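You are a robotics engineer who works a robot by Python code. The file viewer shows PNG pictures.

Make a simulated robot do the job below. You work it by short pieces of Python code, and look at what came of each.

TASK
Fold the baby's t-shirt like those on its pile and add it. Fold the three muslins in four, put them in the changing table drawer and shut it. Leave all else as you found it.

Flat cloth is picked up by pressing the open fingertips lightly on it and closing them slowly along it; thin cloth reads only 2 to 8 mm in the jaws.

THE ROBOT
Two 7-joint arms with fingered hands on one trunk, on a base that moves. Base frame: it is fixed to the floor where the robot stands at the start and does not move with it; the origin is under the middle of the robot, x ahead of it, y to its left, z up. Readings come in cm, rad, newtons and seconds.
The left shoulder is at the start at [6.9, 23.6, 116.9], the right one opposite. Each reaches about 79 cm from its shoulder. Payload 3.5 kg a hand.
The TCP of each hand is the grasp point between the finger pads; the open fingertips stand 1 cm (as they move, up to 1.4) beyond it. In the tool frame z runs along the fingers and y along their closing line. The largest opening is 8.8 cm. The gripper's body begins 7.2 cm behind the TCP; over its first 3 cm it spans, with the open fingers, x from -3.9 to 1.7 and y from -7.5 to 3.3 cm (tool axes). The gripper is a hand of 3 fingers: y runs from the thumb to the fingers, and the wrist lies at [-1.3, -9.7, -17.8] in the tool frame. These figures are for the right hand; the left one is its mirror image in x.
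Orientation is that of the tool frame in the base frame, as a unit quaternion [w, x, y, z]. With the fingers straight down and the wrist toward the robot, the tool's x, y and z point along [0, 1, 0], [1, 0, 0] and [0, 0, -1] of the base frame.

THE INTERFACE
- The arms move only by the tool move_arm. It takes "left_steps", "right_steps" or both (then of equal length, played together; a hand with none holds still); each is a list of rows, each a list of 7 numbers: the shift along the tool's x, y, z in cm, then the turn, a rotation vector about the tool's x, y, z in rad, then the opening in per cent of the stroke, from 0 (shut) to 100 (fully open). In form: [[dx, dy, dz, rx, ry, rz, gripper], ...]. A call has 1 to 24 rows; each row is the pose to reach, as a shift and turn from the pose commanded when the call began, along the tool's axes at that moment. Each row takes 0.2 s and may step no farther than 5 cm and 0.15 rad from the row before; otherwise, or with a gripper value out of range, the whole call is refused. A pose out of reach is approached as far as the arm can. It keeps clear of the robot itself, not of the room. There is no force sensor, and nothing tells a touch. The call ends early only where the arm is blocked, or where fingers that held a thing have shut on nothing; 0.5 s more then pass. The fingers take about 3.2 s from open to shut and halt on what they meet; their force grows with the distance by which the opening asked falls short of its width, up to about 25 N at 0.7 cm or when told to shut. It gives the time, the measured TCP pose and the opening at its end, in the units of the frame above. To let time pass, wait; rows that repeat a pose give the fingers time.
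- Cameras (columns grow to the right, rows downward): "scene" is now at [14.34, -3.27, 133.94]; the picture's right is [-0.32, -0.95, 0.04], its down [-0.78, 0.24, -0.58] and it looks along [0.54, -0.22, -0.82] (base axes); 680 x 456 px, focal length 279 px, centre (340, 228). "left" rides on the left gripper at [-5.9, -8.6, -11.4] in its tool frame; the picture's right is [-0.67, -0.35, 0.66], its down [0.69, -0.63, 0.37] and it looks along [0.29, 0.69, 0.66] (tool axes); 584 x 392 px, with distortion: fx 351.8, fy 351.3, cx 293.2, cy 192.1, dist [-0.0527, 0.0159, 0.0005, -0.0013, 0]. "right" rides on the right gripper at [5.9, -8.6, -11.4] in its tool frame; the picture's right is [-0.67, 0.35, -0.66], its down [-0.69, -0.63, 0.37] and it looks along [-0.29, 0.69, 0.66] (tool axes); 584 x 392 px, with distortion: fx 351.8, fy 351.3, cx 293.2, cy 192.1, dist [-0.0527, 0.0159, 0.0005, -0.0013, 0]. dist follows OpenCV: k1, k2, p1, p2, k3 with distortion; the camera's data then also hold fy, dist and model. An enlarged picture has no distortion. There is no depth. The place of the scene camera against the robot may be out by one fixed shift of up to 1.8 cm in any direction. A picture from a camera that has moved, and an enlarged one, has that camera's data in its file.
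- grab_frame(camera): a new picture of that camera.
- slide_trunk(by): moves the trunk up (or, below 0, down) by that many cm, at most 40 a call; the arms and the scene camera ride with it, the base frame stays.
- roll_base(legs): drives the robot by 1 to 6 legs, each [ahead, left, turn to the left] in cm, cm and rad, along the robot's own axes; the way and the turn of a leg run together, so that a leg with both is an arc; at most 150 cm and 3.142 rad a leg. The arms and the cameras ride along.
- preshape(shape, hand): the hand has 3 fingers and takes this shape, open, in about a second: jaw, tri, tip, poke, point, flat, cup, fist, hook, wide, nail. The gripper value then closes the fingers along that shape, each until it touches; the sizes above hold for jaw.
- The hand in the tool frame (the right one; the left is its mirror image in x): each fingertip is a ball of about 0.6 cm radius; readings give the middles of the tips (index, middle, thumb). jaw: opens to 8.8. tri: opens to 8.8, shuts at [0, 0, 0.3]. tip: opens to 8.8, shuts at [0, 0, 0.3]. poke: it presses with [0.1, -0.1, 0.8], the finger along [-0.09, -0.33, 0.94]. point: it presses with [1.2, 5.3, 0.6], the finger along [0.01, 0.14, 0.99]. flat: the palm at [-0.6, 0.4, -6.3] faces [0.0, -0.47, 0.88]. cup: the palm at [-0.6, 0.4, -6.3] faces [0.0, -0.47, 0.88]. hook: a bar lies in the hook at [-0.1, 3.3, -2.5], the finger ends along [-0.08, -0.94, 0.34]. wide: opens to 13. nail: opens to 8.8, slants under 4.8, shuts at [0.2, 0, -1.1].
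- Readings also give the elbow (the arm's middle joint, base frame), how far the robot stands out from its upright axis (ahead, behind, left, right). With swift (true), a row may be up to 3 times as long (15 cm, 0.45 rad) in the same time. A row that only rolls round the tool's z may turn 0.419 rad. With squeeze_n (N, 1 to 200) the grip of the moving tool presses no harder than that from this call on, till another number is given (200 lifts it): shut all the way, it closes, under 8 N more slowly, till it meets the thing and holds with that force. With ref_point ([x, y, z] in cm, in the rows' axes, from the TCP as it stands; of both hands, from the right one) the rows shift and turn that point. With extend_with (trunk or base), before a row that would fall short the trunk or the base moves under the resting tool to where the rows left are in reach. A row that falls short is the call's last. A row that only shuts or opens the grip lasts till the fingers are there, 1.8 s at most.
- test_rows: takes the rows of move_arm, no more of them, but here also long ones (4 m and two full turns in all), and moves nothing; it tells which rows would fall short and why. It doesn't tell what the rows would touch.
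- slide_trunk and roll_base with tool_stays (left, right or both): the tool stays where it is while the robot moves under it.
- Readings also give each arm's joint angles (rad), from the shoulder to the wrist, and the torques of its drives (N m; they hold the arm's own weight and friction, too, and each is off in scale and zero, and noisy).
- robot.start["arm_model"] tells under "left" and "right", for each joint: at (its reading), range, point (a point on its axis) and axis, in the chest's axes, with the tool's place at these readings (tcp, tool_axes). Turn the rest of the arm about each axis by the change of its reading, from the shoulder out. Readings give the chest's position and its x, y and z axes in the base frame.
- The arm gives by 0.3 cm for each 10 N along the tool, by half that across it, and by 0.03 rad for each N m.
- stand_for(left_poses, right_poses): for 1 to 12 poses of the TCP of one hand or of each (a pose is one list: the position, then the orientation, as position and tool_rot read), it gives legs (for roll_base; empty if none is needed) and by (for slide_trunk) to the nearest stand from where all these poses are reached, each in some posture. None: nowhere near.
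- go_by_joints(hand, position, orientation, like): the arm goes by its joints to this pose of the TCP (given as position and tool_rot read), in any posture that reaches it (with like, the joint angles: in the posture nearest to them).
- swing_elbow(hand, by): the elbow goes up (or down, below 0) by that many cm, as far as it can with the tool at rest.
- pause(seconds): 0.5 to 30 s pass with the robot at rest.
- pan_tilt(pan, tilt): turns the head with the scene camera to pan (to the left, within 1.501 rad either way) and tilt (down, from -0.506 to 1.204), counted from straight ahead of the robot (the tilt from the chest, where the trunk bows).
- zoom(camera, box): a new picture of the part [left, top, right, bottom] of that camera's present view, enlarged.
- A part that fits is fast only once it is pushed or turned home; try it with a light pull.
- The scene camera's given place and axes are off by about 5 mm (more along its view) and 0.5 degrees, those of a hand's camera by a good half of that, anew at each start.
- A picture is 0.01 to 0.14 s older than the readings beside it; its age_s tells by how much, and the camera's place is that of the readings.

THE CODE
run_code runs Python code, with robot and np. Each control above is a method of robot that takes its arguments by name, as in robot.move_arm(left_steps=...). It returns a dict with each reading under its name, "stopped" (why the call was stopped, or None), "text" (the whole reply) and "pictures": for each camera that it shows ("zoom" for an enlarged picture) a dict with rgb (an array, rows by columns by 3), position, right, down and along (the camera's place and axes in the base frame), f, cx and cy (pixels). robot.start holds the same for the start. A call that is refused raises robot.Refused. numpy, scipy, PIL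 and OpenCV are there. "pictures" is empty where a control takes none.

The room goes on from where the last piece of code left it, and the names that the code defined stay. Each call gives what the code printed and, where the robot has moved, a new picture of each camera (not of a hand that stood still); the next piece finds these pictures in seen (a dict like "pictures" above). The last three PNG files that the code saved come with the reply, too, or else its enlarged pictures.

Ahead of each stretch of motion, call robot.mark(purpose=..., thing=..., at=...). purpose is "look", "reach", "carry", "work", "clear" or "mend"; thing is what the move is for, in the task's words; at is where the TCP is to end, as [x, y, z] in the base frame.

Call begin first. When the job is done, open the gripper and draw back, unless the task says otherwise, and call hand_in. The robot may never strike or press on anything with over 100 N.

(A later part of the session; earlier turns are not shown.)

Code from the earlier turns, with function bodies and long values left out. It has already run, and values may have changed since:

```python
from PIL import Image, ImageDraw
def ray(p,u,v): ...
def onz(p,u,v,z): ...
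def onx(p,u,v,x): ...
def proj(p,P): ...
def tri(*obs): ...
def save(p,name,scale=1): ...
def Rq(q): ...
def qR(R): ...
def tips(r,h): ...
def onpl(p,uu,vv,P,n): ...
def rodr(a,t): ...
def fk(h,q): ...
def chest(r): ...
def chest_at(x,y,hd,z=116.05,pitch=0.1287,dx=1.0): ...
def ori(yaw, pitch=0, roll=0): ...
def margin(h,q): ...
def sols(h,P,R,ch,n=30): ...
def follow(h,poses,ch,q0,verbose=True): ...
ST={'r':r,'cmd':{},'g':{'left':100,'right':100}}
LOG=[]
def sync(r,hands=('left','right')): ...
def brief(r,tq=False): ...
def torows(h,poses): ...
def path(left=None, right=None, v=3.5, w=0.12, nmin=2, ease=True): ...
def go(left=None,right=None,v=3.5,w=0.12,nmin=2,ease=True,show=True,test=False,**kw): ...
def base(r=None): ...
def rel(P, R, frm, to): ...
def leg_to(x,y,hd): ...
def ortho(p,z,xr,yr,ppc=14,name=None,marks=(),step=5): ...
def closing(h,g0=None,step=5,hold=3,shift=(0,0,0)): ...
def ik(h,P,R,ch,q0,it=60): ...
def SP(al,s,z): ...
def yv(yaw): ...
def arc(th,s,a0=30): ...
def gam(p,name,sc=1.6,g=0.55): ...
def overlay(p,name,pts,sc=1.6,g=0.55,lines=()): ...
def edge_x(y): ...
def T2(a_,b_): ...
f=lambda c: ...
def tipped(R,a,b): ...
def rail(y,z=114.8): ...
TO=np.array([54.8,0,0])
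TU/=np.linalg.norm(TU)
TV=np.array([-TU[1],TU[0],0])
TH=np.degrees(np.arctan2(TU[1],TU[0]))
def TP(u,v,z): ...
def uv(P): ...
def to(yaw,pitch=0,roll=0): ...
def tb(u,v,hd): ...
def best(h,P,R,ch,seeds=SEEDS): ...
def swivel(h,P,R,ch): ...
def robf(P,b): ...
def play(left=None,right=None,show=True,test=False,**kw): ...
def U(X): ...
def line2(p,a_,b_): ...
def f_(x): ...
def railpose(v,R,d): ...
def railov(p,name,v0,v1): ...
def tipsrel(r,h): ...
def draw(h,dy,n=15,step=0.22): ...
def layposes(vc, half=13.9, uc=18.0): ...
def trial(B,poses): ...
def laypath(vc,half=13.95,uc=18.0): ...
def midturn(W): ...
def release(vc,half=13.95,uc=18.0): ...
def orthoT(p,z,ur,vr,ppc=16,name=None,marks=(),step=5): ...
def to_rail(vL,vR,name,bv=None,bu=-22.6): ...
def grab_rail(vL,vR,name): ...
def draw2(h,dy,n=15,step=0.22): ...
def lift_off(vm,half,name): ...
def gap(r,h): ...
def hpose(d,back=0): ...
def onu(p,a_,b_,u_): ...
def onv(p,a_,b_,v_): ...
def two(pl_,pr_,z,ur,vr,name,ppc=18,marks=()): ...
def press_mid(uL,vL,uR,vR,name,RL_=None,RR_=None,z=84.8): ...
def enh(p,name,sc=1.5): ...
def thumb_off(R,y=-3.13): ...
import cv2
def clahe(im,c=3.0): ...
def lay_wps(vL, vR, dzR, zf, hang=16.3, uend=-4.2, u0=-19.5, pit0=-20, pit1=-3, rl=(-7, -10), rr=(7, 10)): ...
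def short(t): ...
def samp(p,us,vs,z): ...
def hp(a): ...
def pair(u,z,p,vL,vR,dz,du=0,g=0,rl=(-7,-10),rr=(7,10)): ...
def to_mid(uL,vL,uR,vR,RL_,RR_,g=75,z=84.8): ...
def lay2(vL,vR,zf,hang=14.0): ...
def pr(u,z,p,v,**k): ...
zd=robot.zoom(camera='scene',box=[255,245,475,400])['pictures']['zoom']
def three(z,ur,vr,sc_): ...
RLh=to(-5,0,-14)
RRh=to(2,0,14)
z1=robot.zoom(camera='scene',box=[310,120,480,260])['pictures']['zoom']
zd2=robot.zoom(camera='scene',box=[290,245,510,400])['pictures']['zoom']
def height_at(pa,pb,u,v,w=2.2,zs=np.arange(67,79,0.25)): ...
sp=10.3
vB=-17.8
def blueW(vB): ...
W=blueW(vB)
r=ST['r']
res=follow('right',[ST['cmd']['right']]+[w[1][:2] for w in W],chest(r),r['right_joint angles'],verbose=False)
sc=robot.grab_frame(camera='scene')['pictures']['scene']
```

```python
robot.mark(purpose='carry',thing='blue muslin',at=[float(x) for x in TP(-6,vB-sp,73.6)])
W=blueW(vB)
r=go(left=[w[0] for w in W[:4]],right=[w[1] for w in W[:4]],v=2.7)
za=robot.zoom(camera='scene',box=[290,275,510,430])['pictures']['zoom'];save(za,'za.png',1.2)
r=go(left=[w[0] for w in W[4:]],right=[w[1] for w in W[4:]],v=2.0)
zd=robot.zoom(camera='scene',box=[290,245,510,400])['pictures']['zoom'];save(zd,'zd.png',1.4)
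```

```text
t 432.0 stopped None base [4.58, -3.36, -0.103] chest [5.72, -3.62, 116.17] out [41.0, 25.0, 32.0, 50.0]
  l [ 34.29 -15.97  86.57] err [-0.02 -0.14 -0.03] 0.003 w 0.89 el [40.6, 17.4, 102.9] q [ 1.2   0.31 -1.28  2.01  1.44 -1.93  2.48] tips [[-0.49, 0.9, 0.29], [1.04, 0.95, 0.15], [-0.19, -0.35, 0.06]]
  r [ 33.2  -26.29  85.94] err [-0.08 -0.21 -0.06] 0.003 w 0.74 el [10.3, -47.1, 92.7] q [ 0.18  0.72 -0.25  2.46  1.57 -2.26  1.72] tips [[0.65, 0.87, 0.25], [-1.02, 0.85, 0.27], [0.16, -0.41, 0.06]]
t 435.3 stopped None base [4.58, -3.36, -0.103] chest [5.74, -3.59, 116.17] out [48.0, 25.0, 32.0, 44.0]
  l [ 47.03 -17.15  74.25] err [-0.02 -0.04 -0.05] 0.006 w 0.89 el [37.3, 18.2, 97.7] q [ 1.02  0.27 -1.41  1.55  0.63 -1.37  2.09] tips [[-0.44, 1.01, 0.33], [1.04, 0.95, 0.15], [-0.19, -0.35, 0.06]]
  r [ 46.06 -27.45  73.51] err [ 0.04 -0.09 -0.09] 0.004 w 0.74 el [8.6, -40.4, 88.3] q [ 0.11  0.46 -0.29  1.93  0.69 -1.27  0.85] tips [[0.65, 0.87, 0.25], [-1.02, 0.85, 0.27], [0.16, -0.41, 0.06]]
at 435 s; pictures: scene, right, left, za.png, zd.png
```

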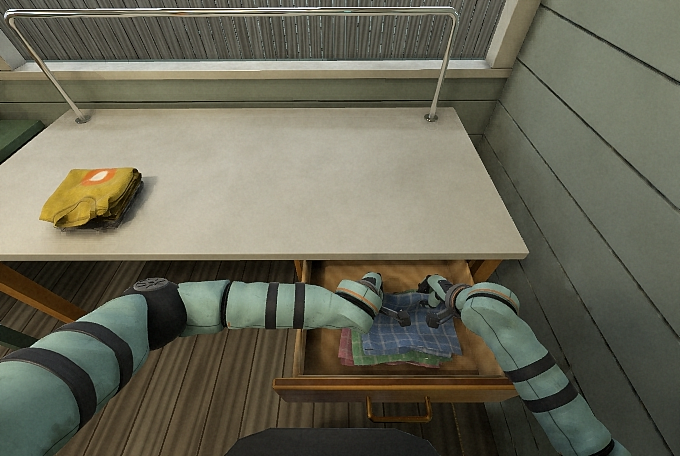

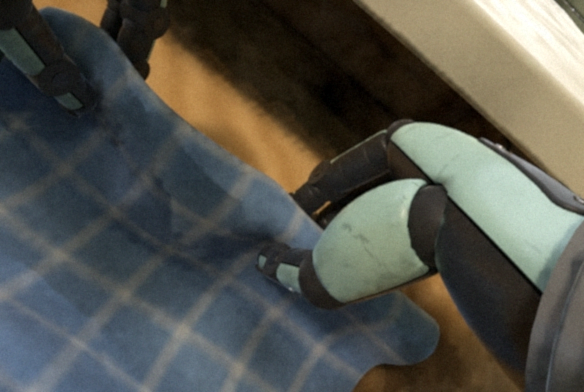

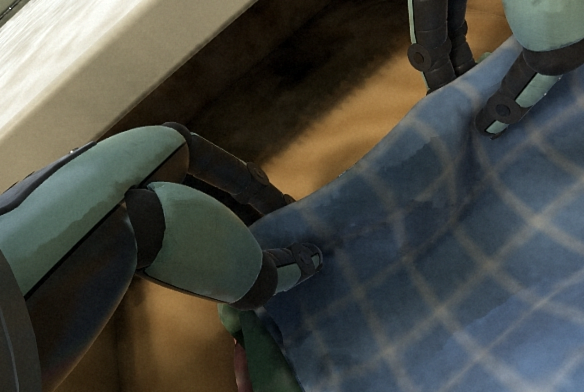

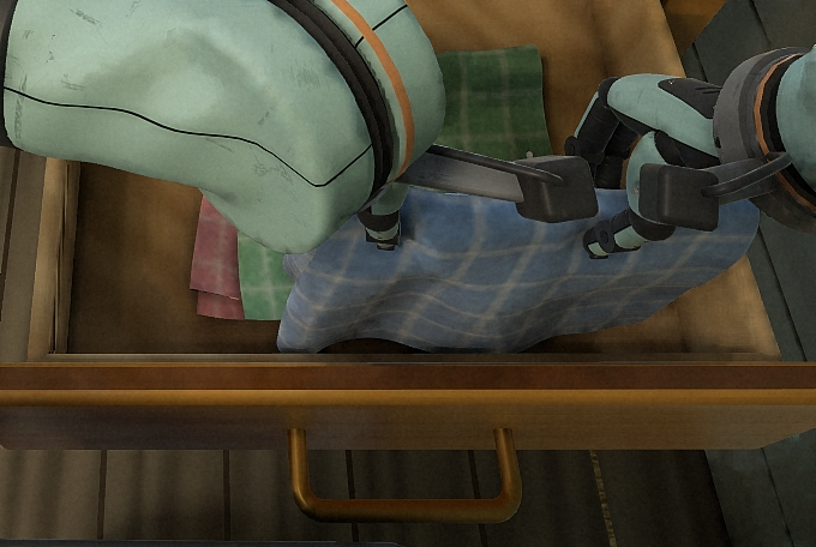

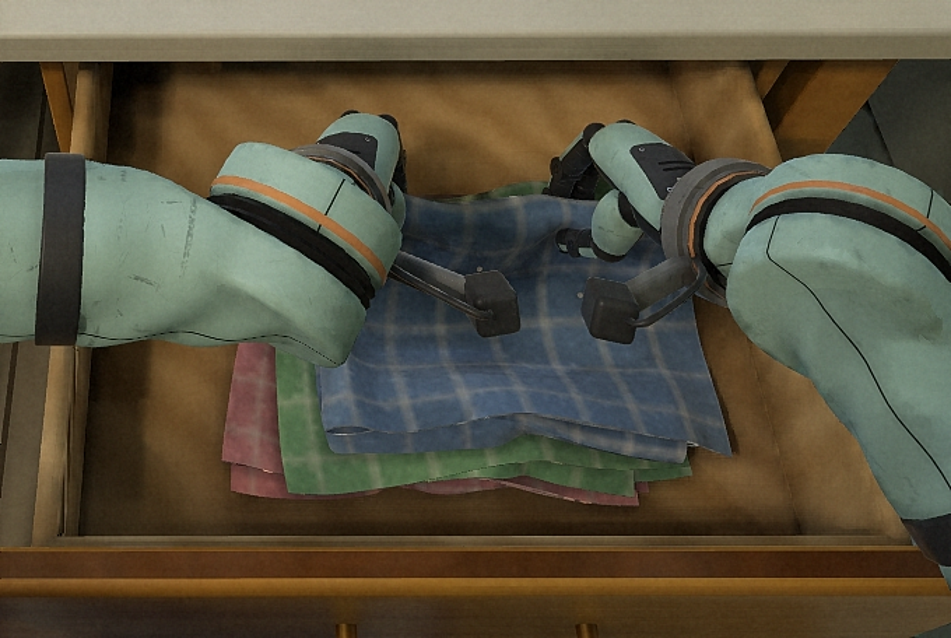

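```python
robot.mark(purpose='clear',thing='blue muslin',at=[float(x) for x in TP(-3.4,vB-sp,73.4)])
r=go(left=[(TP(-5.0,vB,74.1),to(-5,5,-14),24),(TP(-3.4,vB,74.1),to(-5,12,-14),40)],right=[(TP(-5.0,vB-sp,73.4),to(2,5,12),24),(TP(-3.4,vB-sp,73.4),to(2,12,12),40)],v=1.0)
zd=robot.zoom(camera='scene',box=[290,245,510,400])['pictures']['zoom'];save(zd,'zd.png',1.4)
```

```text
t 437.1 stopped None base [4.59, -3.36, -0.103] chest [5.76, -3.59, 116.08] out [51.0, 25.0, 32.0, 43.0]
  l [ 49.66 -17.44  74.08] err [ 0.02 -0.07 -0.02] 0.006 w 3.27 el [36.7, 18.0, 97.0] q [ 1.    0.26 -1.46  1.51  0.35 -1.34  2.19] tips [[-0.55, 2.41, 0.42], [0.86, 2.26, 0.26], [0.07, -2.35, 0.27]]
  r [ 48.66 -27.69  73.31] err [ 0.05 -0.07 -0.09] 0.005 w 3.21 el [7.6, -39.7, 87.9] q [ 0.08  0.43 -0.3   1.88  0.47 -0.95  0.74] tips [[0.5, 2.4, 0.44], [-0.87, 2.33, 0.44], [-0.04, -2.39, 0.34]]
at 437 s; pictures: scene, right, left, zd.png
```

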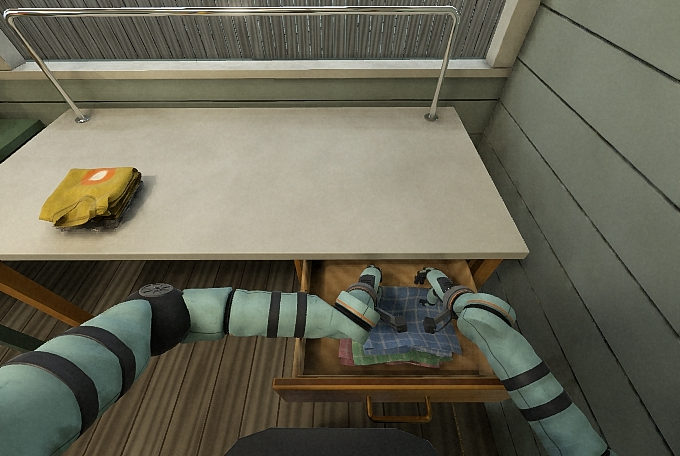

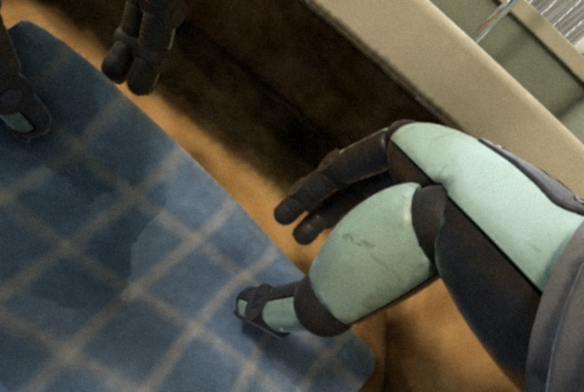

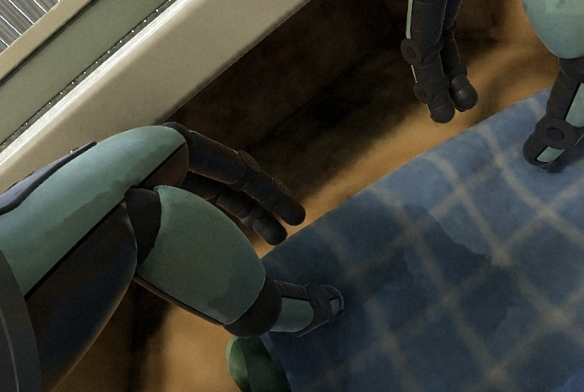

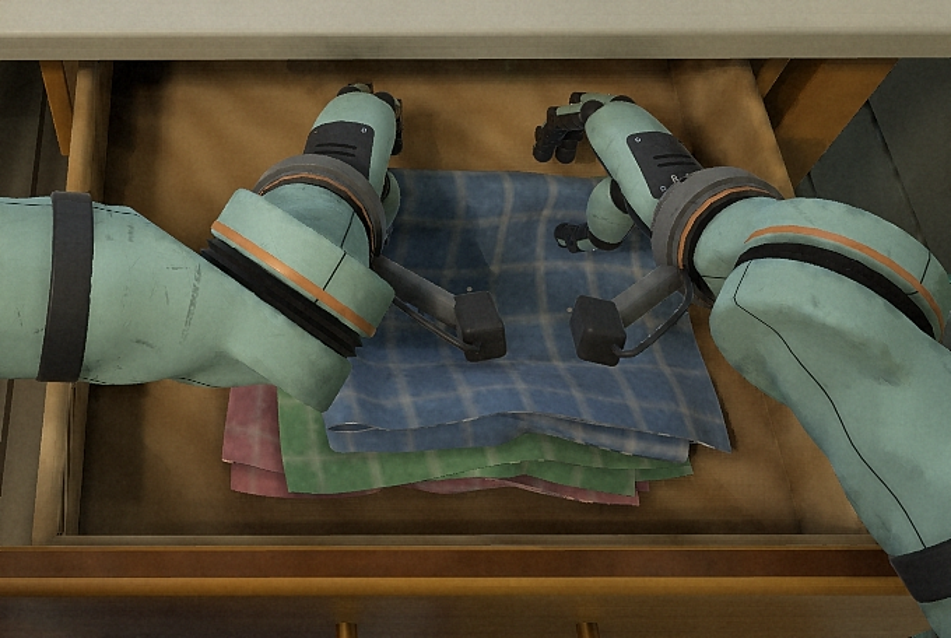

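```python
for bu,bv in[(-55,-2),(-55,3),(-52,5),(-57,-4)]:
  for yw,pt in[(10,35),(15,45),(5,45)]:
    B=tb(bu,bv,0);Rq_=to(yw,pt,0)
    poses=[(TP(-18,-22,90),to(yw,20,5)),(TP(-28,-20,85),Rq_),(TP(-28,-20,77.8),Rq_),(TP(-14,-20,77.8),Rq_),(TP(1,-20,77.8),Rq_)]
    t=trial(B,{'right':poses})
    res=follow('right',[rel(*ST['cmd']['right'],base(),B)]+poses,chest_at(*B),ST['r']['right_joint angles'],verbose=False)
    print(bu,bv,yw,pt,short(t)[:90],'| min margin %.2f'%min(margin('right',q) for q,e,el,w in res[1:]),'max e %.2f'%max(e for q,e,el,w in res),'el',U(res[3][2]))
```

```text
-55 -2 10 35 right hand would fall short: row 1, 2, 3 (row 1: joint 4 at its end (1 is at the shoulder) | min margin 0.02 max e 2.66 el [-70.17 -12.92  96.4 ]
-55 -2 15 45 right hand would fall short: row 1, 2 (row 1: joint 4 at its end (1 is at the shoulder); s | min margin 0.02 max e 1.95 el [-71.72 -18.81  94.96]
-55 -2 5 45 right hand would fall short: row 1, 2, 3 (row 1: joint 4 at its end (1 is at the shoulder) | min margin 0.02 max e 3.19 el [-70.56 -12.79  96.86]
-55 3 10 35 right hand would fall short: row 1, 2, 3 (row 1: joint 4 at its end (1 is at the shoulder) | min margin 0.02 max e 1.44 el [-73.07 -24.39  95.34]
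-55 3 15 45 right hand would fall short: row 2 (row 2: joint 4 at its end (1 is at the shoulder); shor | min margin 0.02 max e 0.46 el [-70.67 -34.04  96.84]
-55 3 5 45 right hand would fall short: row 1, 2, 3 (row 1: joint 4 at its end (1 is at the shoulder) | min margin 0.02 max e 2.32 el [-72.27 -29.52  96.  ]
-52 5 10 35 right hand would fall short: row 1, 2, 3 (row 1: joint 4 at its end (1 is at the shoulder) | min margin 0.02 max e 3.07 el [-71.36 -28.56  98.91]
-52 5 15 45 right hand would fall short: row 1, 2 (row 1: joint 4 at its end (1 is at the shoulder); s | min margin 0.02 max e 1.90 el [-70.3  -30.73  98.88]
-52 5 5 45 right hand would fall short: row 1, 2, 3 (row 1: joint 4 at its end (1 is at the shoulder) | min margin 0.02 max e 4.17 el [-71.37 -27.57  98.42]
-57 -4 10 35 right hand would fall short: row 1, 2, 3 (row 1: joint 4 at its end (1 is at the shoulder) | min margin 0.02 max e 0.74 el [-71.35 -15.06  95.58]
-57 -4 15 45 right hand would fall short: row 2 (row 2: joint 4 at its end (1 is at the shoulder); shor | min margin 0.02 max e 0.23 el [-71.71 -17.9   94.34]
-57 -4 5 45 right hand would fall short: row 1, 2, 3 (row 1: joint 4 at its end (1 is at the shoulder) | min margin 0.02 max e 1.05 el [-71.85 -15.01  96.05]
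at 437 s; pictures: scene
```

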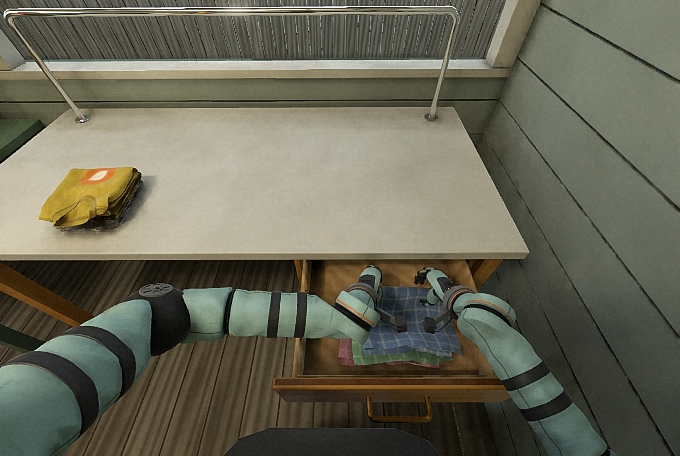

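```python
for bu,bv in[(-56,4),(-56,9),(-59,-1),(-59,4),(-62,-3),(-62,2)]:
  for yw,pt in[(15,45),(20,55),(12,60)]:
    B=tb(bu,bv,0);Rq_=to(yw,pt,0)
    poses=[(TP(-19,-20,87),to(yw,pt-10,3)),(TP(-27.6,-20,83.5),Rq_),(TP(-27.8,-20,78),Rq_),(TP(-14,-20,78),Rq_),(TP(1,-20,78),Rq_)]
    res=follow('right',[rel(*ST['cmd']['right'],base(),B)]+poses,chest_at(*B),ST['r']['right_joint angles'],verbose=False)
    m=min(margin('right',q) for q,e,el,w in res[1:]);e_=max(e for q,e,el,w in res)
    print(bu,bv,yw,pt,'m %.2f e %.2f'%(m,e_),'el',U(res[3][2]),'q',np.round(res[3][0],1),np.round(res[-1][0],1))
```

```text
-56 4 15 45 m 0.11 e 0.01 el [-71.94 -30.75  95.73] q [-0.7  0.4 -0.2  2.1 -0.1  0.2  0.2] [ 0.2  0.5 -0.3  1.5  0.1 -0.1  0.4]
-56 4 20 55 m 0.22 e 0.01 el [-70.34 -32.58  95.3 ] q [-0.6  0.5 -0.2  2.  -0.1  0.6  0.1] [ 0.2  0.5 -0.3  1.4  0.   0.3  0.3]
-56 4 12 60 m 0.22 e 0.01 el [-71.77 -25.57  93.62] q [-0.7  0.2 -0.1  1.9 -0.3  0.7  0.1] [ 0.2  0.2 -0.1  1.3 -0.2  0.4  0.3]
-56 9 15 45 m 0.18 e 0.01 el [-71.17 -29.73  97.57] q [-0.7  0.6 -0.1  2.1  0.   0.3  0.2] [ 0.2  0.6 -0.3  1.5  0.2  0.   0.4]
-56 9 20 55 m 0.29 e 0.01 el [-69.4  -31.14  97.04] q [-0.6  0.6 -0.2  1.9 -0.   0.7  0.1] [ 0.3  0.6 -0.3  1.3  0.1  0.4  0.3]
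-56 9 12 60 m 0.28 e 0.01 el [-71.2  -24.55  94.48] q [-0.6  0.4 -0.1  1.9 -0.2  0.8  0.1] [ 0.2  0.4 -0.1  1.3 -0.1  0.5  0.3]
-59 -1 15 45 m 0.14 e 0.01 el [-72.9  -32.25  92.58] q [-0.6  0.3 -0.3  2.1 -0.3  0.1  0.3] [ 0.3  0.3 -0.3  1.4 -0.1 -0.1  0.5]
-59 -1 20 55 m 0.23 e 0.01 el [-71.66 -34.07  92.31] q [-0.5  0.4 -0.3  2.  -0.2  0.4  0.1] [ 0.3  0.3 -0.3  1.3 -0.1  0.3  0.3]
-59 -1 12 60 m 0.25 e 0.01 el [-72.9  -26.66  91.56] q [-0.6  0.1 -0.2  1.9 -0.5  0.6  0.1] [ 0.3  0.1 -0.   1.2 -0.4  0.4  0.3]
-59 4 15 45 m 0.17 e 0.01 el [-72.57 -31.37  94.  ] q [-0.6  0.4 -0.2  2.1 -0.1  0.2  0.3] [ 0.3  0.5 -0.3  1.4  0.1 -0.   0.4]
-59 4 20 55 m 0.27 e 0.01 el [-71.09 -33.1   93.84] q [-0.5  0.5 -0.2  1.9 -0.1  0.5  0.1] [ 0.3  0.5 -0.3  1.2  0.   0.4  0.3]
-59 4 12 60 m 0.28 e 0.01 el [-72.66 -26.05  92.07] q [-0.6  0.2 -0.1  1.9 -0.3  0.6  0.1] [ 0.3  0.2 -0.1  1.2 -0.2  0.4  0.3]
-62 -3 15 45 m 0.21 e 0.01 el [-73.25 -33.27  90.53] q [-0.5  0.3 -0.3  2.1 -0.3 -0.   0.4] [ 0.4  0.3 -0.3  1.3 -0.1 -0.1  0.5]
-62 -3 20 55 m 0.29 e 0.01 el [-72.31 -34.77  90.4 ] q [-0.5  0.3 -0.3  2.  -0.2  0.4  0.2] [ 0.4  0.3 -0.3  1.1 -0.1  0.3  0.3]
-62 -3 12 60 m 0.31 e 0.01 el [-73.61 -27.18  90.  ] q [-0.5  0.  -0.2  1.9 -0.5  0.5  0.2] [ 0.4  0.   0.   1.1 -0.4  0.4  0.3]
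-62 2 15 45 m 0.23 e 0.01 el [-73.13 -32.31  91.8 ] q [-0.5  0.4 -0.2  2.1 -0.1  0.1  0.3] [ 0.4  0.4 -0.3  1.3  0.  -0.   0.4]
-62 2 20 55 m 0.32 e 0.01 el [-71.91 -33.97  91.82] q [-0.5  0.4 -0.3  1.9 -0.1  0.4  0.1] [ 0.4  0.4 -0.3  1.1 -0.   0.4  0.3]
-62 2 12 60 m 0.33 e 0.01 el [-73.48 -26.76  90.35] q [-0.5  0.2 -0.2  1.9 -0.3  0.5  0.2] [ 0.4  0.2 -0.1  1.1 -0.3  0.4  0.3]
at 437 s; pictures: none, as the robot has not moved
```

```python
robot.mark(purpose='clear',thing='blue muslin',at=[float(x) for x in TP(-12,-29,87.5)])
RP=to(15,55,0)
L=[(TP(-5.3,vB,78),to(-5,11,-14),42),(TP(-8,vB+3,86),to(-6,10,-13),46),(TP(-8,8,95),to(-7,10,-10),60)]
R=[(TP(-5.3,vB-sp,77.6),to(2,13,12),40),(TP(-8,-28.4,85),to(6,22,9),28),(TP(-12,-29,87.5),to(14,45,2),0)]
r=go(left=L,right=R,v=3.4,squeeze_n=10)
zd=robot.zoom(camera='scene',box=[290,245,510,400])['pictures']['zoom'];save(zd,'zd.png',1.4)
```

```text
t 440.9 stopped None base [4.58, -3.36, -0.101] chest [5.64, -3.45, 116.18] out [47.0, 25.0, 56.0, 44.0]
  l [47.65  8.72 94.95] err [ 0.01 -0.04 -0.05] 0.004 w 5.26 el [30.7, 43.9, 110.8] q [ 0.85  1.27 -0.9   2.51  0.96 -1.44  1.86] tips [[-0.52, 3.21, 0.24], [0.97, 3.26, 0.31], [0.03, -3.33, 0.26]]
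  r [ 39.96 -27.74  87.42] err [-0.   -0.09 -0.08] 0.005 w 0.0 el [-6.8, -39.7, 91.6] q [-0.39  0.49 -0.21  2.37  0.04 -0.36  0.5 ] tips [[0.48, 0.47, 0.31], [-1.0, 0.24, 0.36], [0.0, -0.43, 0.2]]
at 441 s; pictures: scene, right, left, zd.png
```

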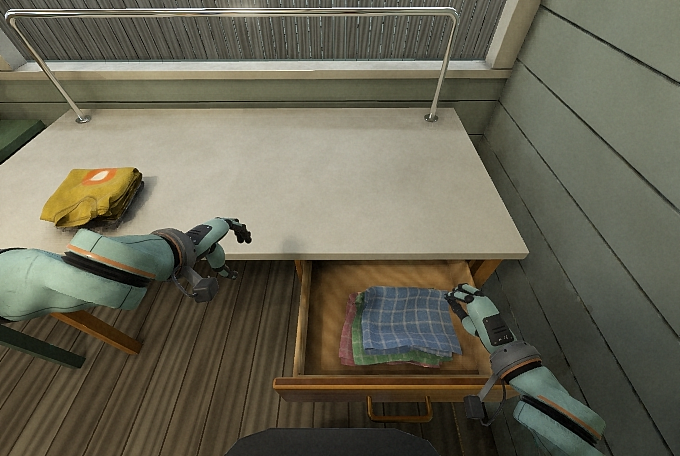

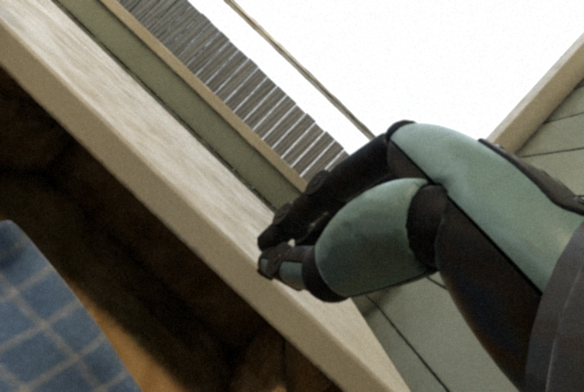

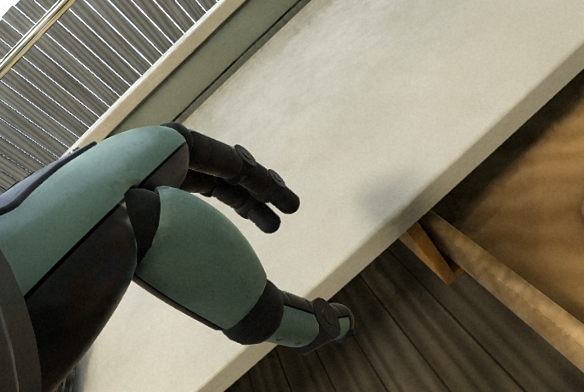

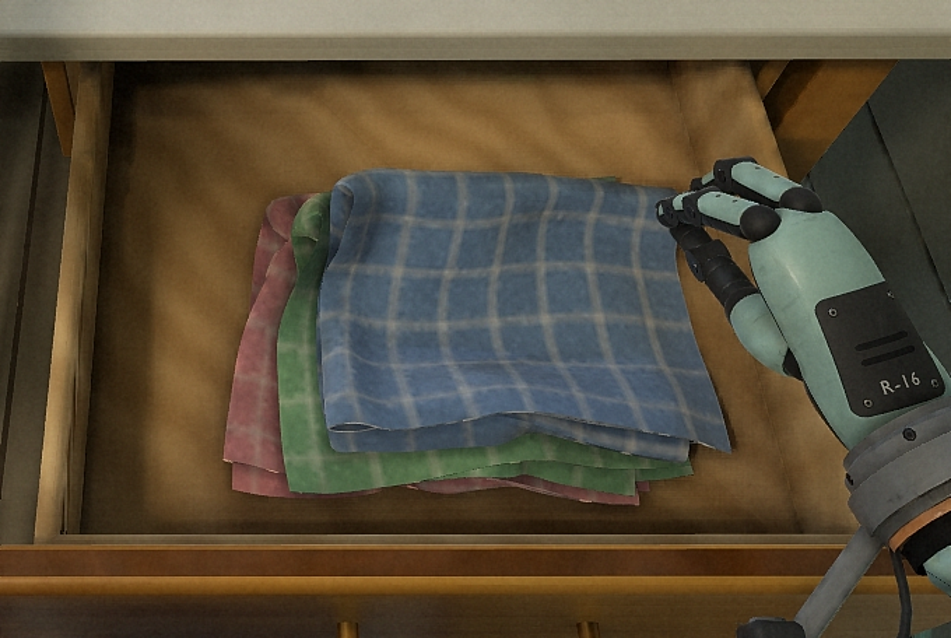

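```python
robot.mark(purpose='reach',thing='changing table drawer',at=[float(x) for x in TP(-27.6,-20,77.4)])
r=robot.roll_base(legs=[leg_to(*tb(-56,5,0))]);sync(r);brief(r);print(U(np.r_[base()[:2],0]),np.degrees(base()[2])-TH)
zd3=robot.zoom(camera='scene',box=[330,225,550,380])['pictures']['zoom'];save(zd3,'zd.png',1.4)
for u in(-4,-8,-12,-15.5): print(u,[height_at(zd,zd3,u,v,1.8,np.arange(68,80,0.25)) for v in(-16.5,-20,-24,-28,-31)])
```

```text
t 442.9 stopped None base [-0.29, 10.96, -0.094] chest [0.58, 10.59, 116.19] out [47.0, 26.0, 56.0, 44.0]
  l [42.6  22.84 94.93] err [0. 0. 0.] 0.000 w 5.26 el [25.6, 57.9, 110.8] q [ 0.85  1.27 -0.9   2.5   0.95 -1.44  1.85] tips [[-0.52, 3.21, 0.24], [0.97, 3.26, 0.31], [0.03, -3.33, 0.26]]
  r [ 34.98 -13.66  87.39] err [0. 0. 0.] 0.000 w 0.0 el [-11.8, -25.7, 91.6] q [-0.39  0.49 -0.21  2.37  0.04 -0.36  0.5 ] tips [[0.61, 0.36, 0.31], [-1.0, 0.24, 0.36], [0.0, -0.43, 0.2]]
[-55.91   5.4    0.  ] 0.35329522385986767
-4 [(76.25, 0.84), (74.75, 0.73), (74.0, 0.76), (72.25, 0.72), (71.25, 0.8)]
-8 [(72.5, 0.9), (71.75, 0.46), (73.75, 0.17), (72.25, 0.09), (78.0, 0.64)]
-12 [(72.25, 0.72), (70.5, 0.5), (68.0, 0.17), (79.0, -0.01), (70.5, 0.43)]
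-15.5 [(74.0, 0.84), (71.0, 0.79), (79.25, 0.24), (75.0, 0.52), (78.25, 0.47)]
at 443 s; pictures: scene, right, left, zd.png
```

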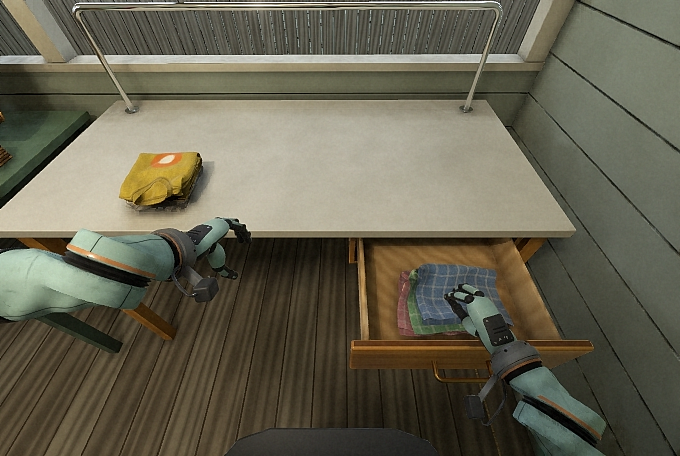

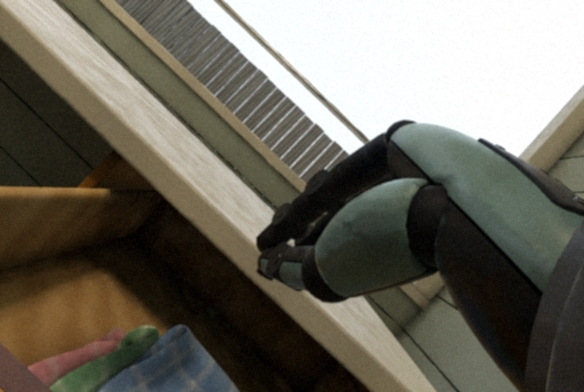

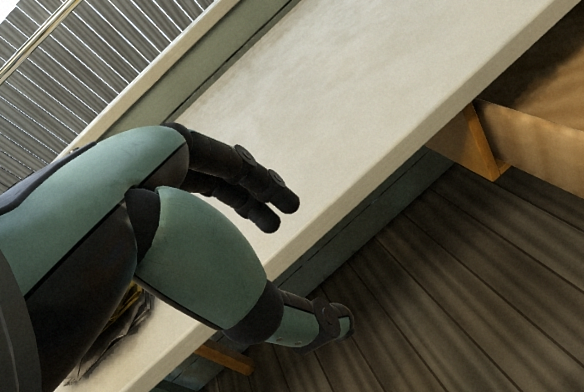

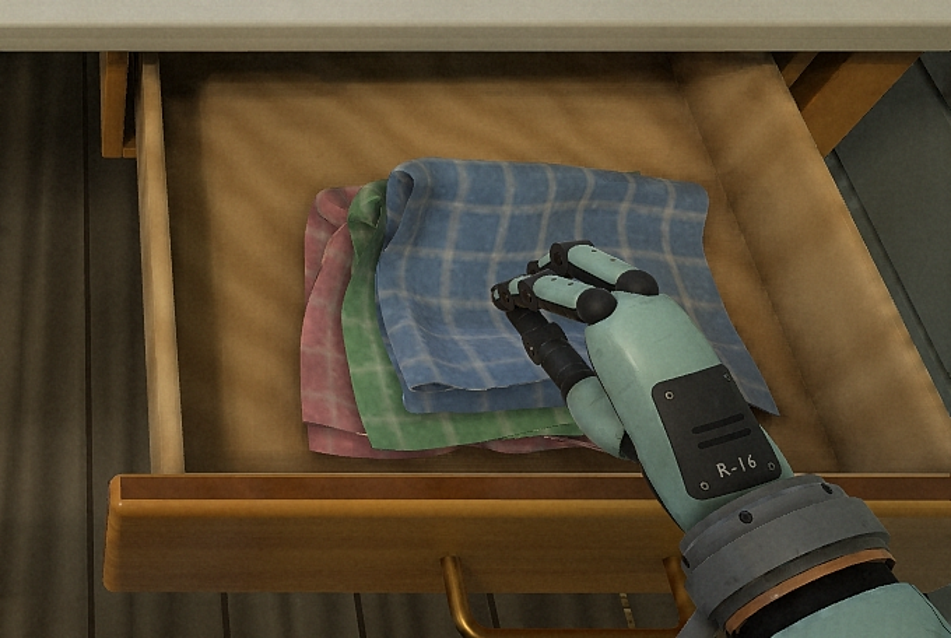

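```python
r=go(right=[(TP(-24.5,-18.8,86),to(15,52,0),0),(TP(-27.9,-20,82.5),RP,0),(TP(-27.7,-20,77.5),RP,0)],v=2.6,show=False)
brief(r)
robot.mark(purpose='work',thing='changing table drawer',at=[float(x) for x in TP(-0.2,-20,77.3)])
r=go(right=[(TP(-26.2,-20,77.3),RP,0),(TP(-2.6,-20,77.3),RP,0)],v=1.7)
brief(r,True);print([U(x) for x in tips(r,'right')])
zd=robot.zoom(camera='scene',box=[330,215,560,330])['pictures']['zoom'];save(zd,'zd.png',1.5)
```

```text
t 444.9 stopped None base [-0.28, 10.95, -0.096] chest [0.57, 10.56, 116.18] out [47.0, 26.0, 56.0, 39.0]
  l [42.59 22.79 94.94] err [-0.01 -0.05  0.01] 0.000 w 5.26 el [25.6, 57.9, 110.8] q [ 0.85  1.27 -0.9   2.5   0.95 -1.44  1.85] tips [[-0.52, 3.21, 0.24], [0.97, 3.26, 0.31], [0.03, -3.33, 0.26]]
  r [ 25.21 -17.12  77.47] err [-0.03  0.01 -0.03] 0.004 w 0.0 el [-19.0, -20.7, 94.7] q [-0.66  0.37 -0.16  1.95 -0.26  0.6   0.17] tips [[0.61, 0.36, 0.31], [-1.05, 0.11, 0.35], [0.0, -0.43, 0.2]]
t 448.5 stopped None base [-0.28, 10.95, -0.094] chest [0.59, 10.58, 116.18] out [54.0, 26.0, 56.0, 41.0]
  l [42.57 22.81 94.97] err [-0.03 -0.03  0.04] 0.000 w 5.26 el [25.6, 57.9, 110.8] q [ 0.85  1.27 -0.9   2.51  0.96 -1.44  1.86] tips [[-0.52, 3.21, 0.24], [0.97, 3.26, 0.31], [0.03, -3.33, 0.26]]
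  r [ 50.03 -19.59  77.35] err [-0.18  0.05  0.05] 0.004 w 0.0 el [2.7, -24.8, 87.6] q [ 0.07  0.39 -0.18  1.5  -0.12  0.29  0.35] tips [[0.61, 0.36, 0.31], [-0.95, -0.13, 0.17], [0.0, -0.43, 0.2]]
t 448.5 stopped None base [-0.28, 10.95, -0.094] chest [0.59, 10.58, 116.18] out [54.0, 26.0, 56.0, 41.0]
  l [42.57 22.81 94.97] err [-0.03 -0.03  0.04] 0.000 w 5.26 el [25.6, 57.9, 110.8] q [ 0.85  1.27 -0.9   2.51  0.96 -1.44  1.86] tips [[-0.52, 3.21, 0.24], [0.97, 3.26, 0.31], [0.03, -3.33, 0.26]]
    tq [8.63, 5.67, 4.14, 1.66, -0.47, -0.14, 0.23]
  r [ 50.03 -19.59  77.35] err [-0.18  0.05  0.05] 0.004 w 0.0 el [2.7, -24.8, 87.6] q [ 0.07  0.39 -0.18  1.5  -0.12  0.29  0.35] tips [[0.61, 0.36, 0.31], [-0.95, -0.13, 0.17], [0.0, -0.43, 0.2]]
    tq [7.34, 4.28, 4.13, 4.2, 0.28, 0.1, 0.02]
[array([ -2.5 , -19.26,  77.47]), array([ -2.48, -20.87,  77.15]), array([ -2.87, -19.99,  76.88])]
at 449 s; pictures: scene, right, zd.png
```

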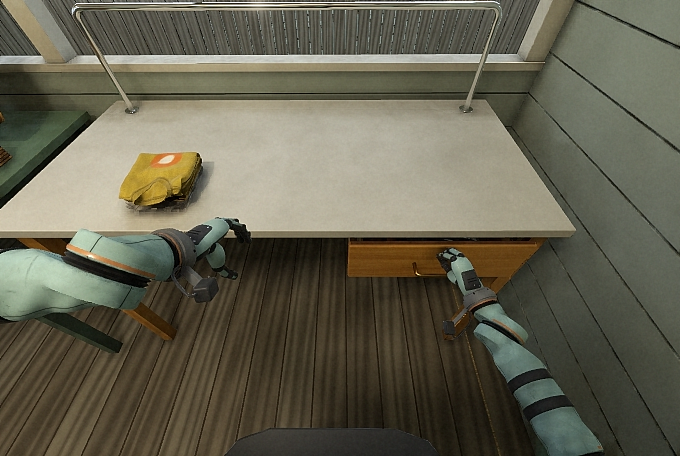

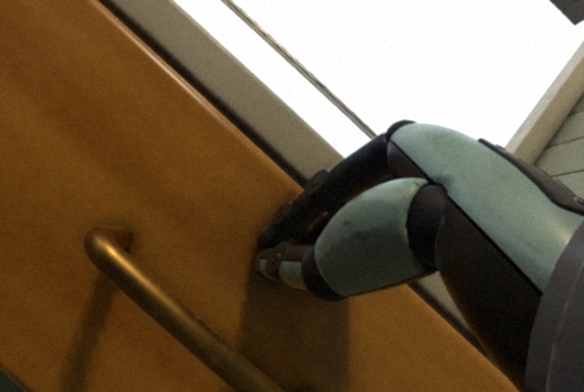

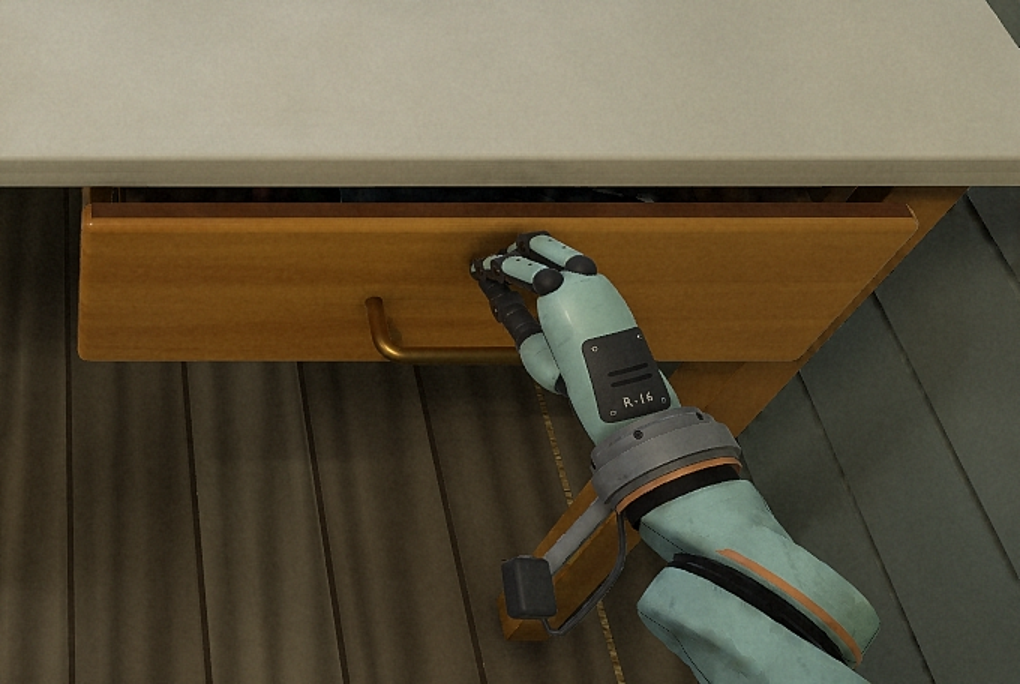

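```python
RP2=to(12,66,0)
r=go(right=[(TP(-1.2,-20,77.3),RP2,0),(TP(0.6,-20,77.3),RP2,0)],v=0.7,w=0.06)
brief(r,True);print([U(x) for x in tips(r,'right')],U(np.array(r['right_position'])))
zd=robot.zoom(camera='scene',box=[330,215,560,330])['pictures']['zoom'];save(zd,'zd.png',1.5)
```

```text
t 450.7 stopped None base [-0.3, 10.95, -0.096] chest [0.41, 10.64, 116.19] out [57.0, 26.0, 56.0, 37.0]
  l [42.47 22.85 94.98] err [-0.13  0.01  0.05] 0.000 w 5.26 el [25.6, 57.9, 110.8] q [ 0.85  1.27 -0.9   2.5   0.95 -1.44  1.85] tips [[-0.52, 3.21, 0.24], [0.97, 3.26, 0.31], [0.03, -3.33, 0.26]]
  r [ 52.84 -19.92  77.46] err [-0.56  0.04  0.16] 0.004 w 0.0 el [6.4, -21.2, 86.7] q [ 0.18  0.25 -0.08  1.24 -0.2   0.62  0.14] tips [[0.47, 0.09, 0.15], [-0.89, -0.17, 0.07], [-0.09, -0.65, 0.26]]
t 450.7 stopped None base [-0.3, 10.95, -0.096] chest [0.41, 10.64, 116.19] out [57.0, 26.0, 56.0, 37.0]
  l [42.47 22.85 94.98] err [-0.13  0.01  0.05] 0.000 w 5.26 el [25.6, 57.9, 110.8] q [ 0.85  1.27 -0.9   2.5   0.95 -1.44  1.85] tips [[-0.52, 3.21, 0.24], [0.97, 3.26, 0.31], [0.03, -3.33, 0.26]]
    tq [9.18, 4.9, 4.33, 1.57, -0.49, -0.12, 0.23]
  r [ 52.84 -19.92  77.46] err [-0.56  0.04  0.16] 0.004 w 0.0 el [6.4, -21.2, 86.7] q [ 0.18  0.25 -0.08  1.24 -0.2   0.62  0.14] tips [[0.47, 0.09, 0.15], [-0.89, -0.17, 0.07], [-0.09, -0.65, 0.26]]
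    tq [10.77, 4.53, 3.77, 4.78, 0.52, -0.38, -0.12]
[array([  0.12, -19.52,  77.48]), array([  0.22, -20.89,  77.28]), array([  0.03, -20.11,  76.76])] [  0.04 -20.02  77.46]
at 451 s; pictures: scene, right, zd.png
```

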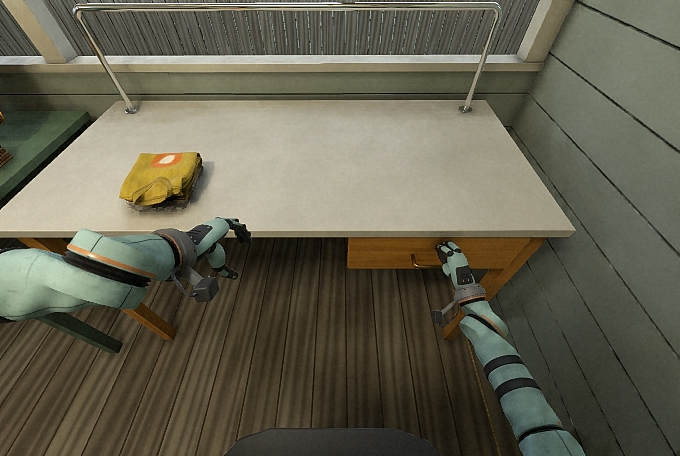

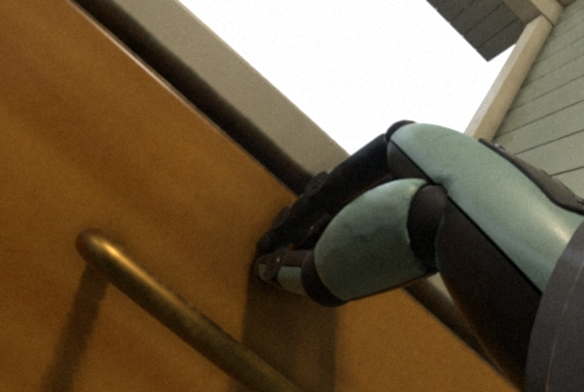

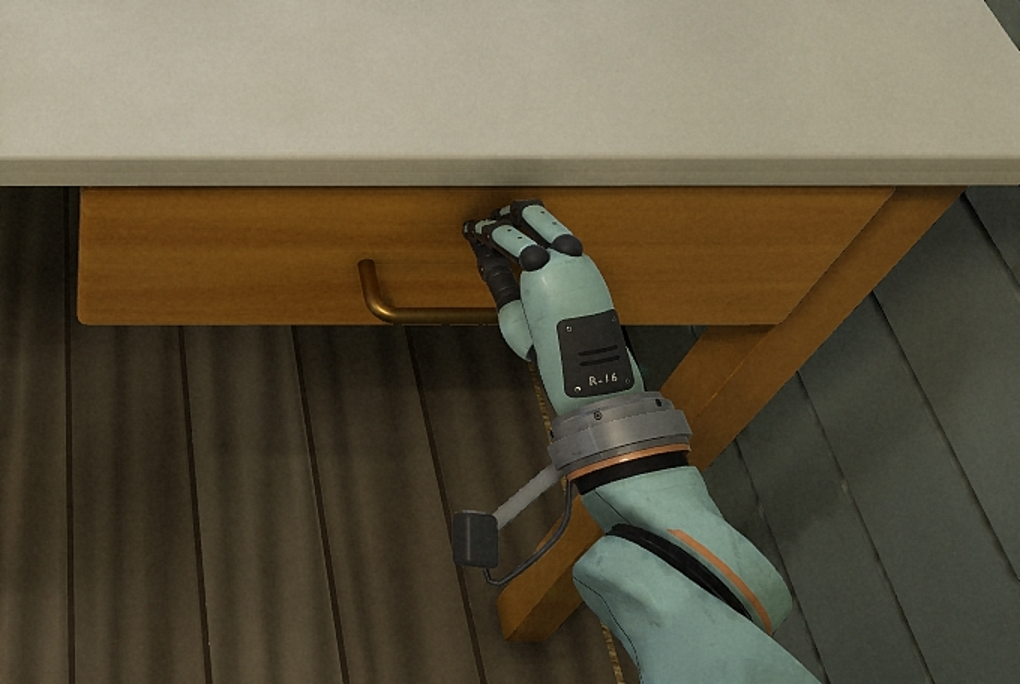

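```python
robot.mark(purpose='clear',thing='changing table drawer',at=[float(x) for x in TP(-15,-20,84)])
r=go(right=[(TP(-6,-20,78.6),to(12,62,0),8),(TP(-11,-20,81),to(12,54,0),50),(TP(-15,-20,84),to(12,48,0),90)],v=2.2,squeeze_n=200)
sc=robot.grab_frame(camera='scene')['pictures']['scene']
zd=robot.zoom(camera='scene',box=[330,215,560,330])['pictures']['zoom'];save(zd,'zd.png',1.5)
zt=robot.zoom(camera='scene',box=[100,135,230,225])['pictures']['zoom'];save(zt,'zt.png',1.3)
save(robot.start['pictures']['scene'],'s0.png',1.3)
print(U(onz(zd,80/1.5,324/1.5,66)),U(onz(zd,775/1.5,324/1.5,66)))
```

```text
t 454.2 stopped None base [-0.28, 10.95, -0.094] chest [0.63, 10.54, 116.18] out [47.0, 26.0, 56.0, 43.0]
  l [42.6  22.78 94.95] err [ 0.   -0.06  0.02] 0.000 w 5.26 el [25.6, 57.9, 110.8] q [ 0.85  1.27 -0.9   2.51  0.96 -1.44  1.86] tips [[-0.52, 3.21, 0.24], [0.97, 3.26, 0.31], [0.03, -3.33, 0.26]]
  r [ 37.83 -18.43  84.03] err [-0.05 -0.03  0.03] 0.004 w 8.07 el [-10.2, -25.19, 90.6] q [-0.34  0.45 -0.13  2.15  0.02 -0.14  0.42] tips [[0.59, 4.58, 0.47], [-0.94, 4.47, 0.34], [-0.02, -4.52, 0.2]]
[ 1.46  2.86 66.  ] [  1.53 -41.94  66.  ]
at 454 s; pictures: scene, right, zd.png, zt.png, s0.png
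```

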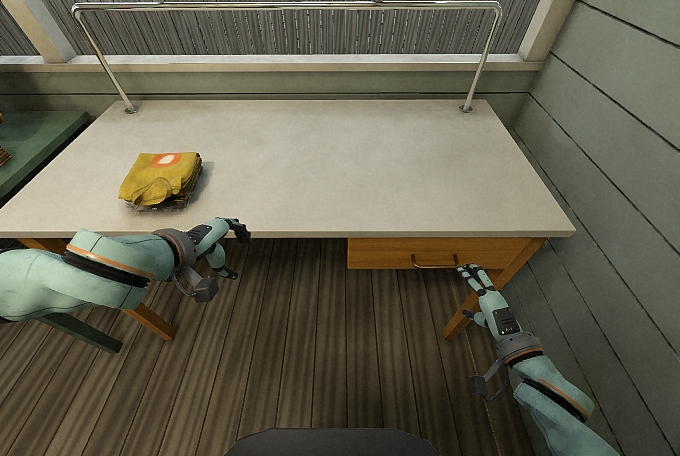

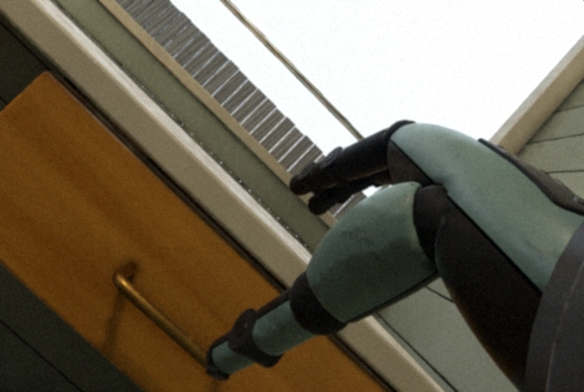

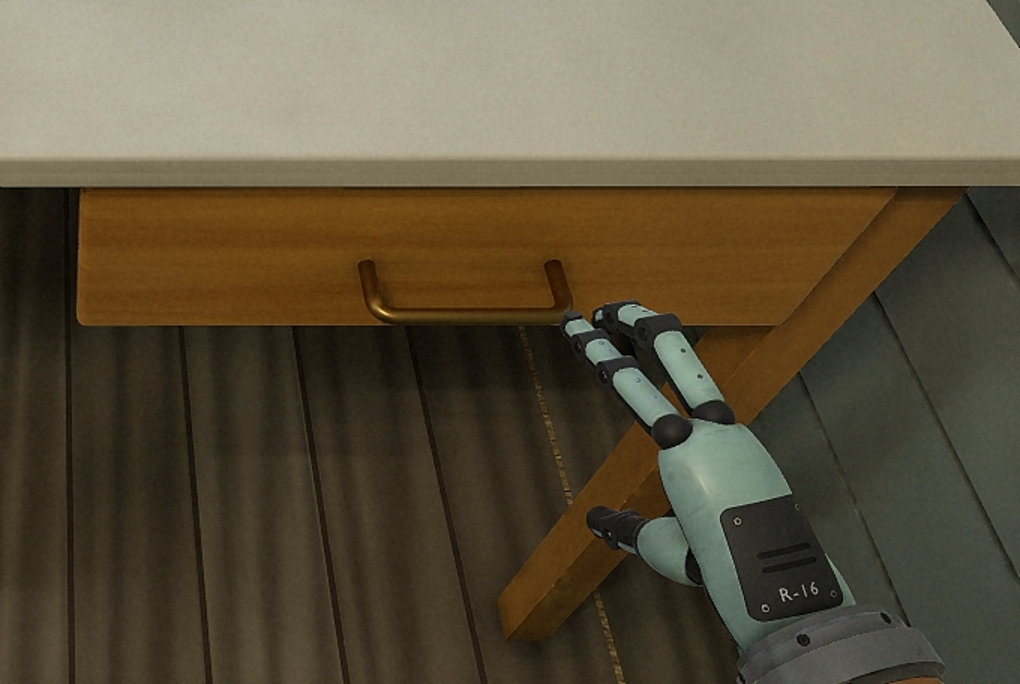

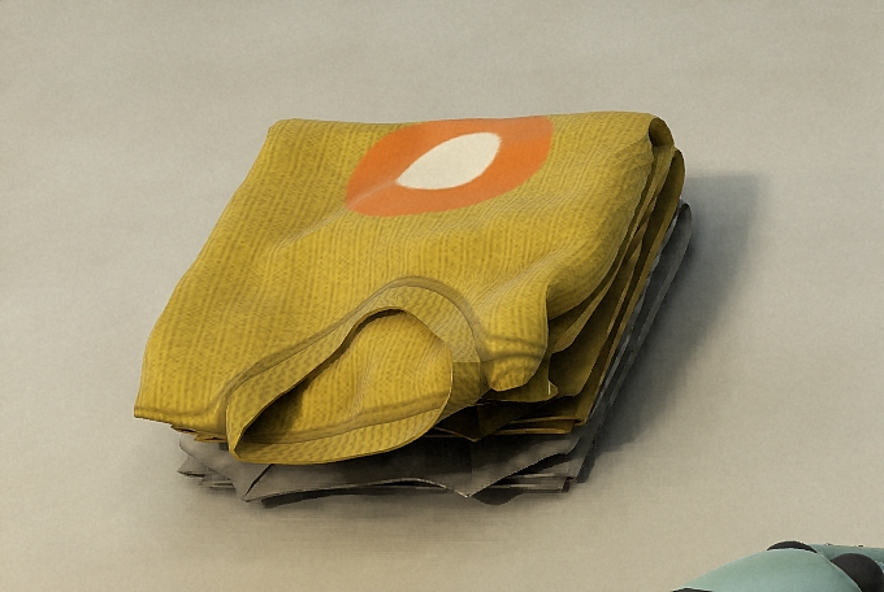

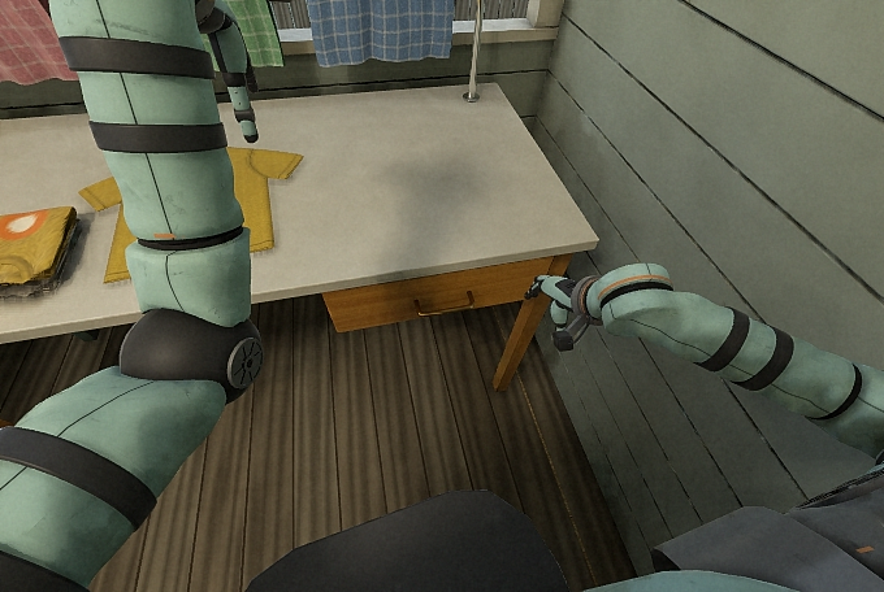

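```python
p0=robot.start['pictures']['scene']
def front(p,name,u=0.93):
    vs=np.arange(8,-48,-0.06);zs=np.arange(86,62,-0.06);Z,V=np.meshgrid(zs,vs,indexing='ij')
    P=TO[None]+u*TU+V.reshape(-1,1)*TV;P[:,2]=Z.ravel();q=proj(p,P).astype(np.float32)
    return cv2.remap(np.ascontiguousarray(p['rgb']),q[:,0].reshape(Z.shape),q[:,1].reshape(Z.shape),cv2.INTER_CUBIC)
a=front(p0,'a');b=front(sc,'b');Image.fromarray(np.vstack([a,b])).save('cmp.png')
for nm,im in(('start',a),('now',b)):
    col=im[:,150:300].astype(float).mean(1);red=col[:,0]-col[:,2];i=np.where(red>0.5*(red.max()+red[-10:].mean()))[0];print(nm,'visible front from z',round(86-0.06*i.min(),2),'to',round(86-0.06*i.max(),2))
```

```text
start visible front from z 81.02 to 67.16
now visible front from z 81.2 to 67.1
at 454 s; pictures: cmp.png
```

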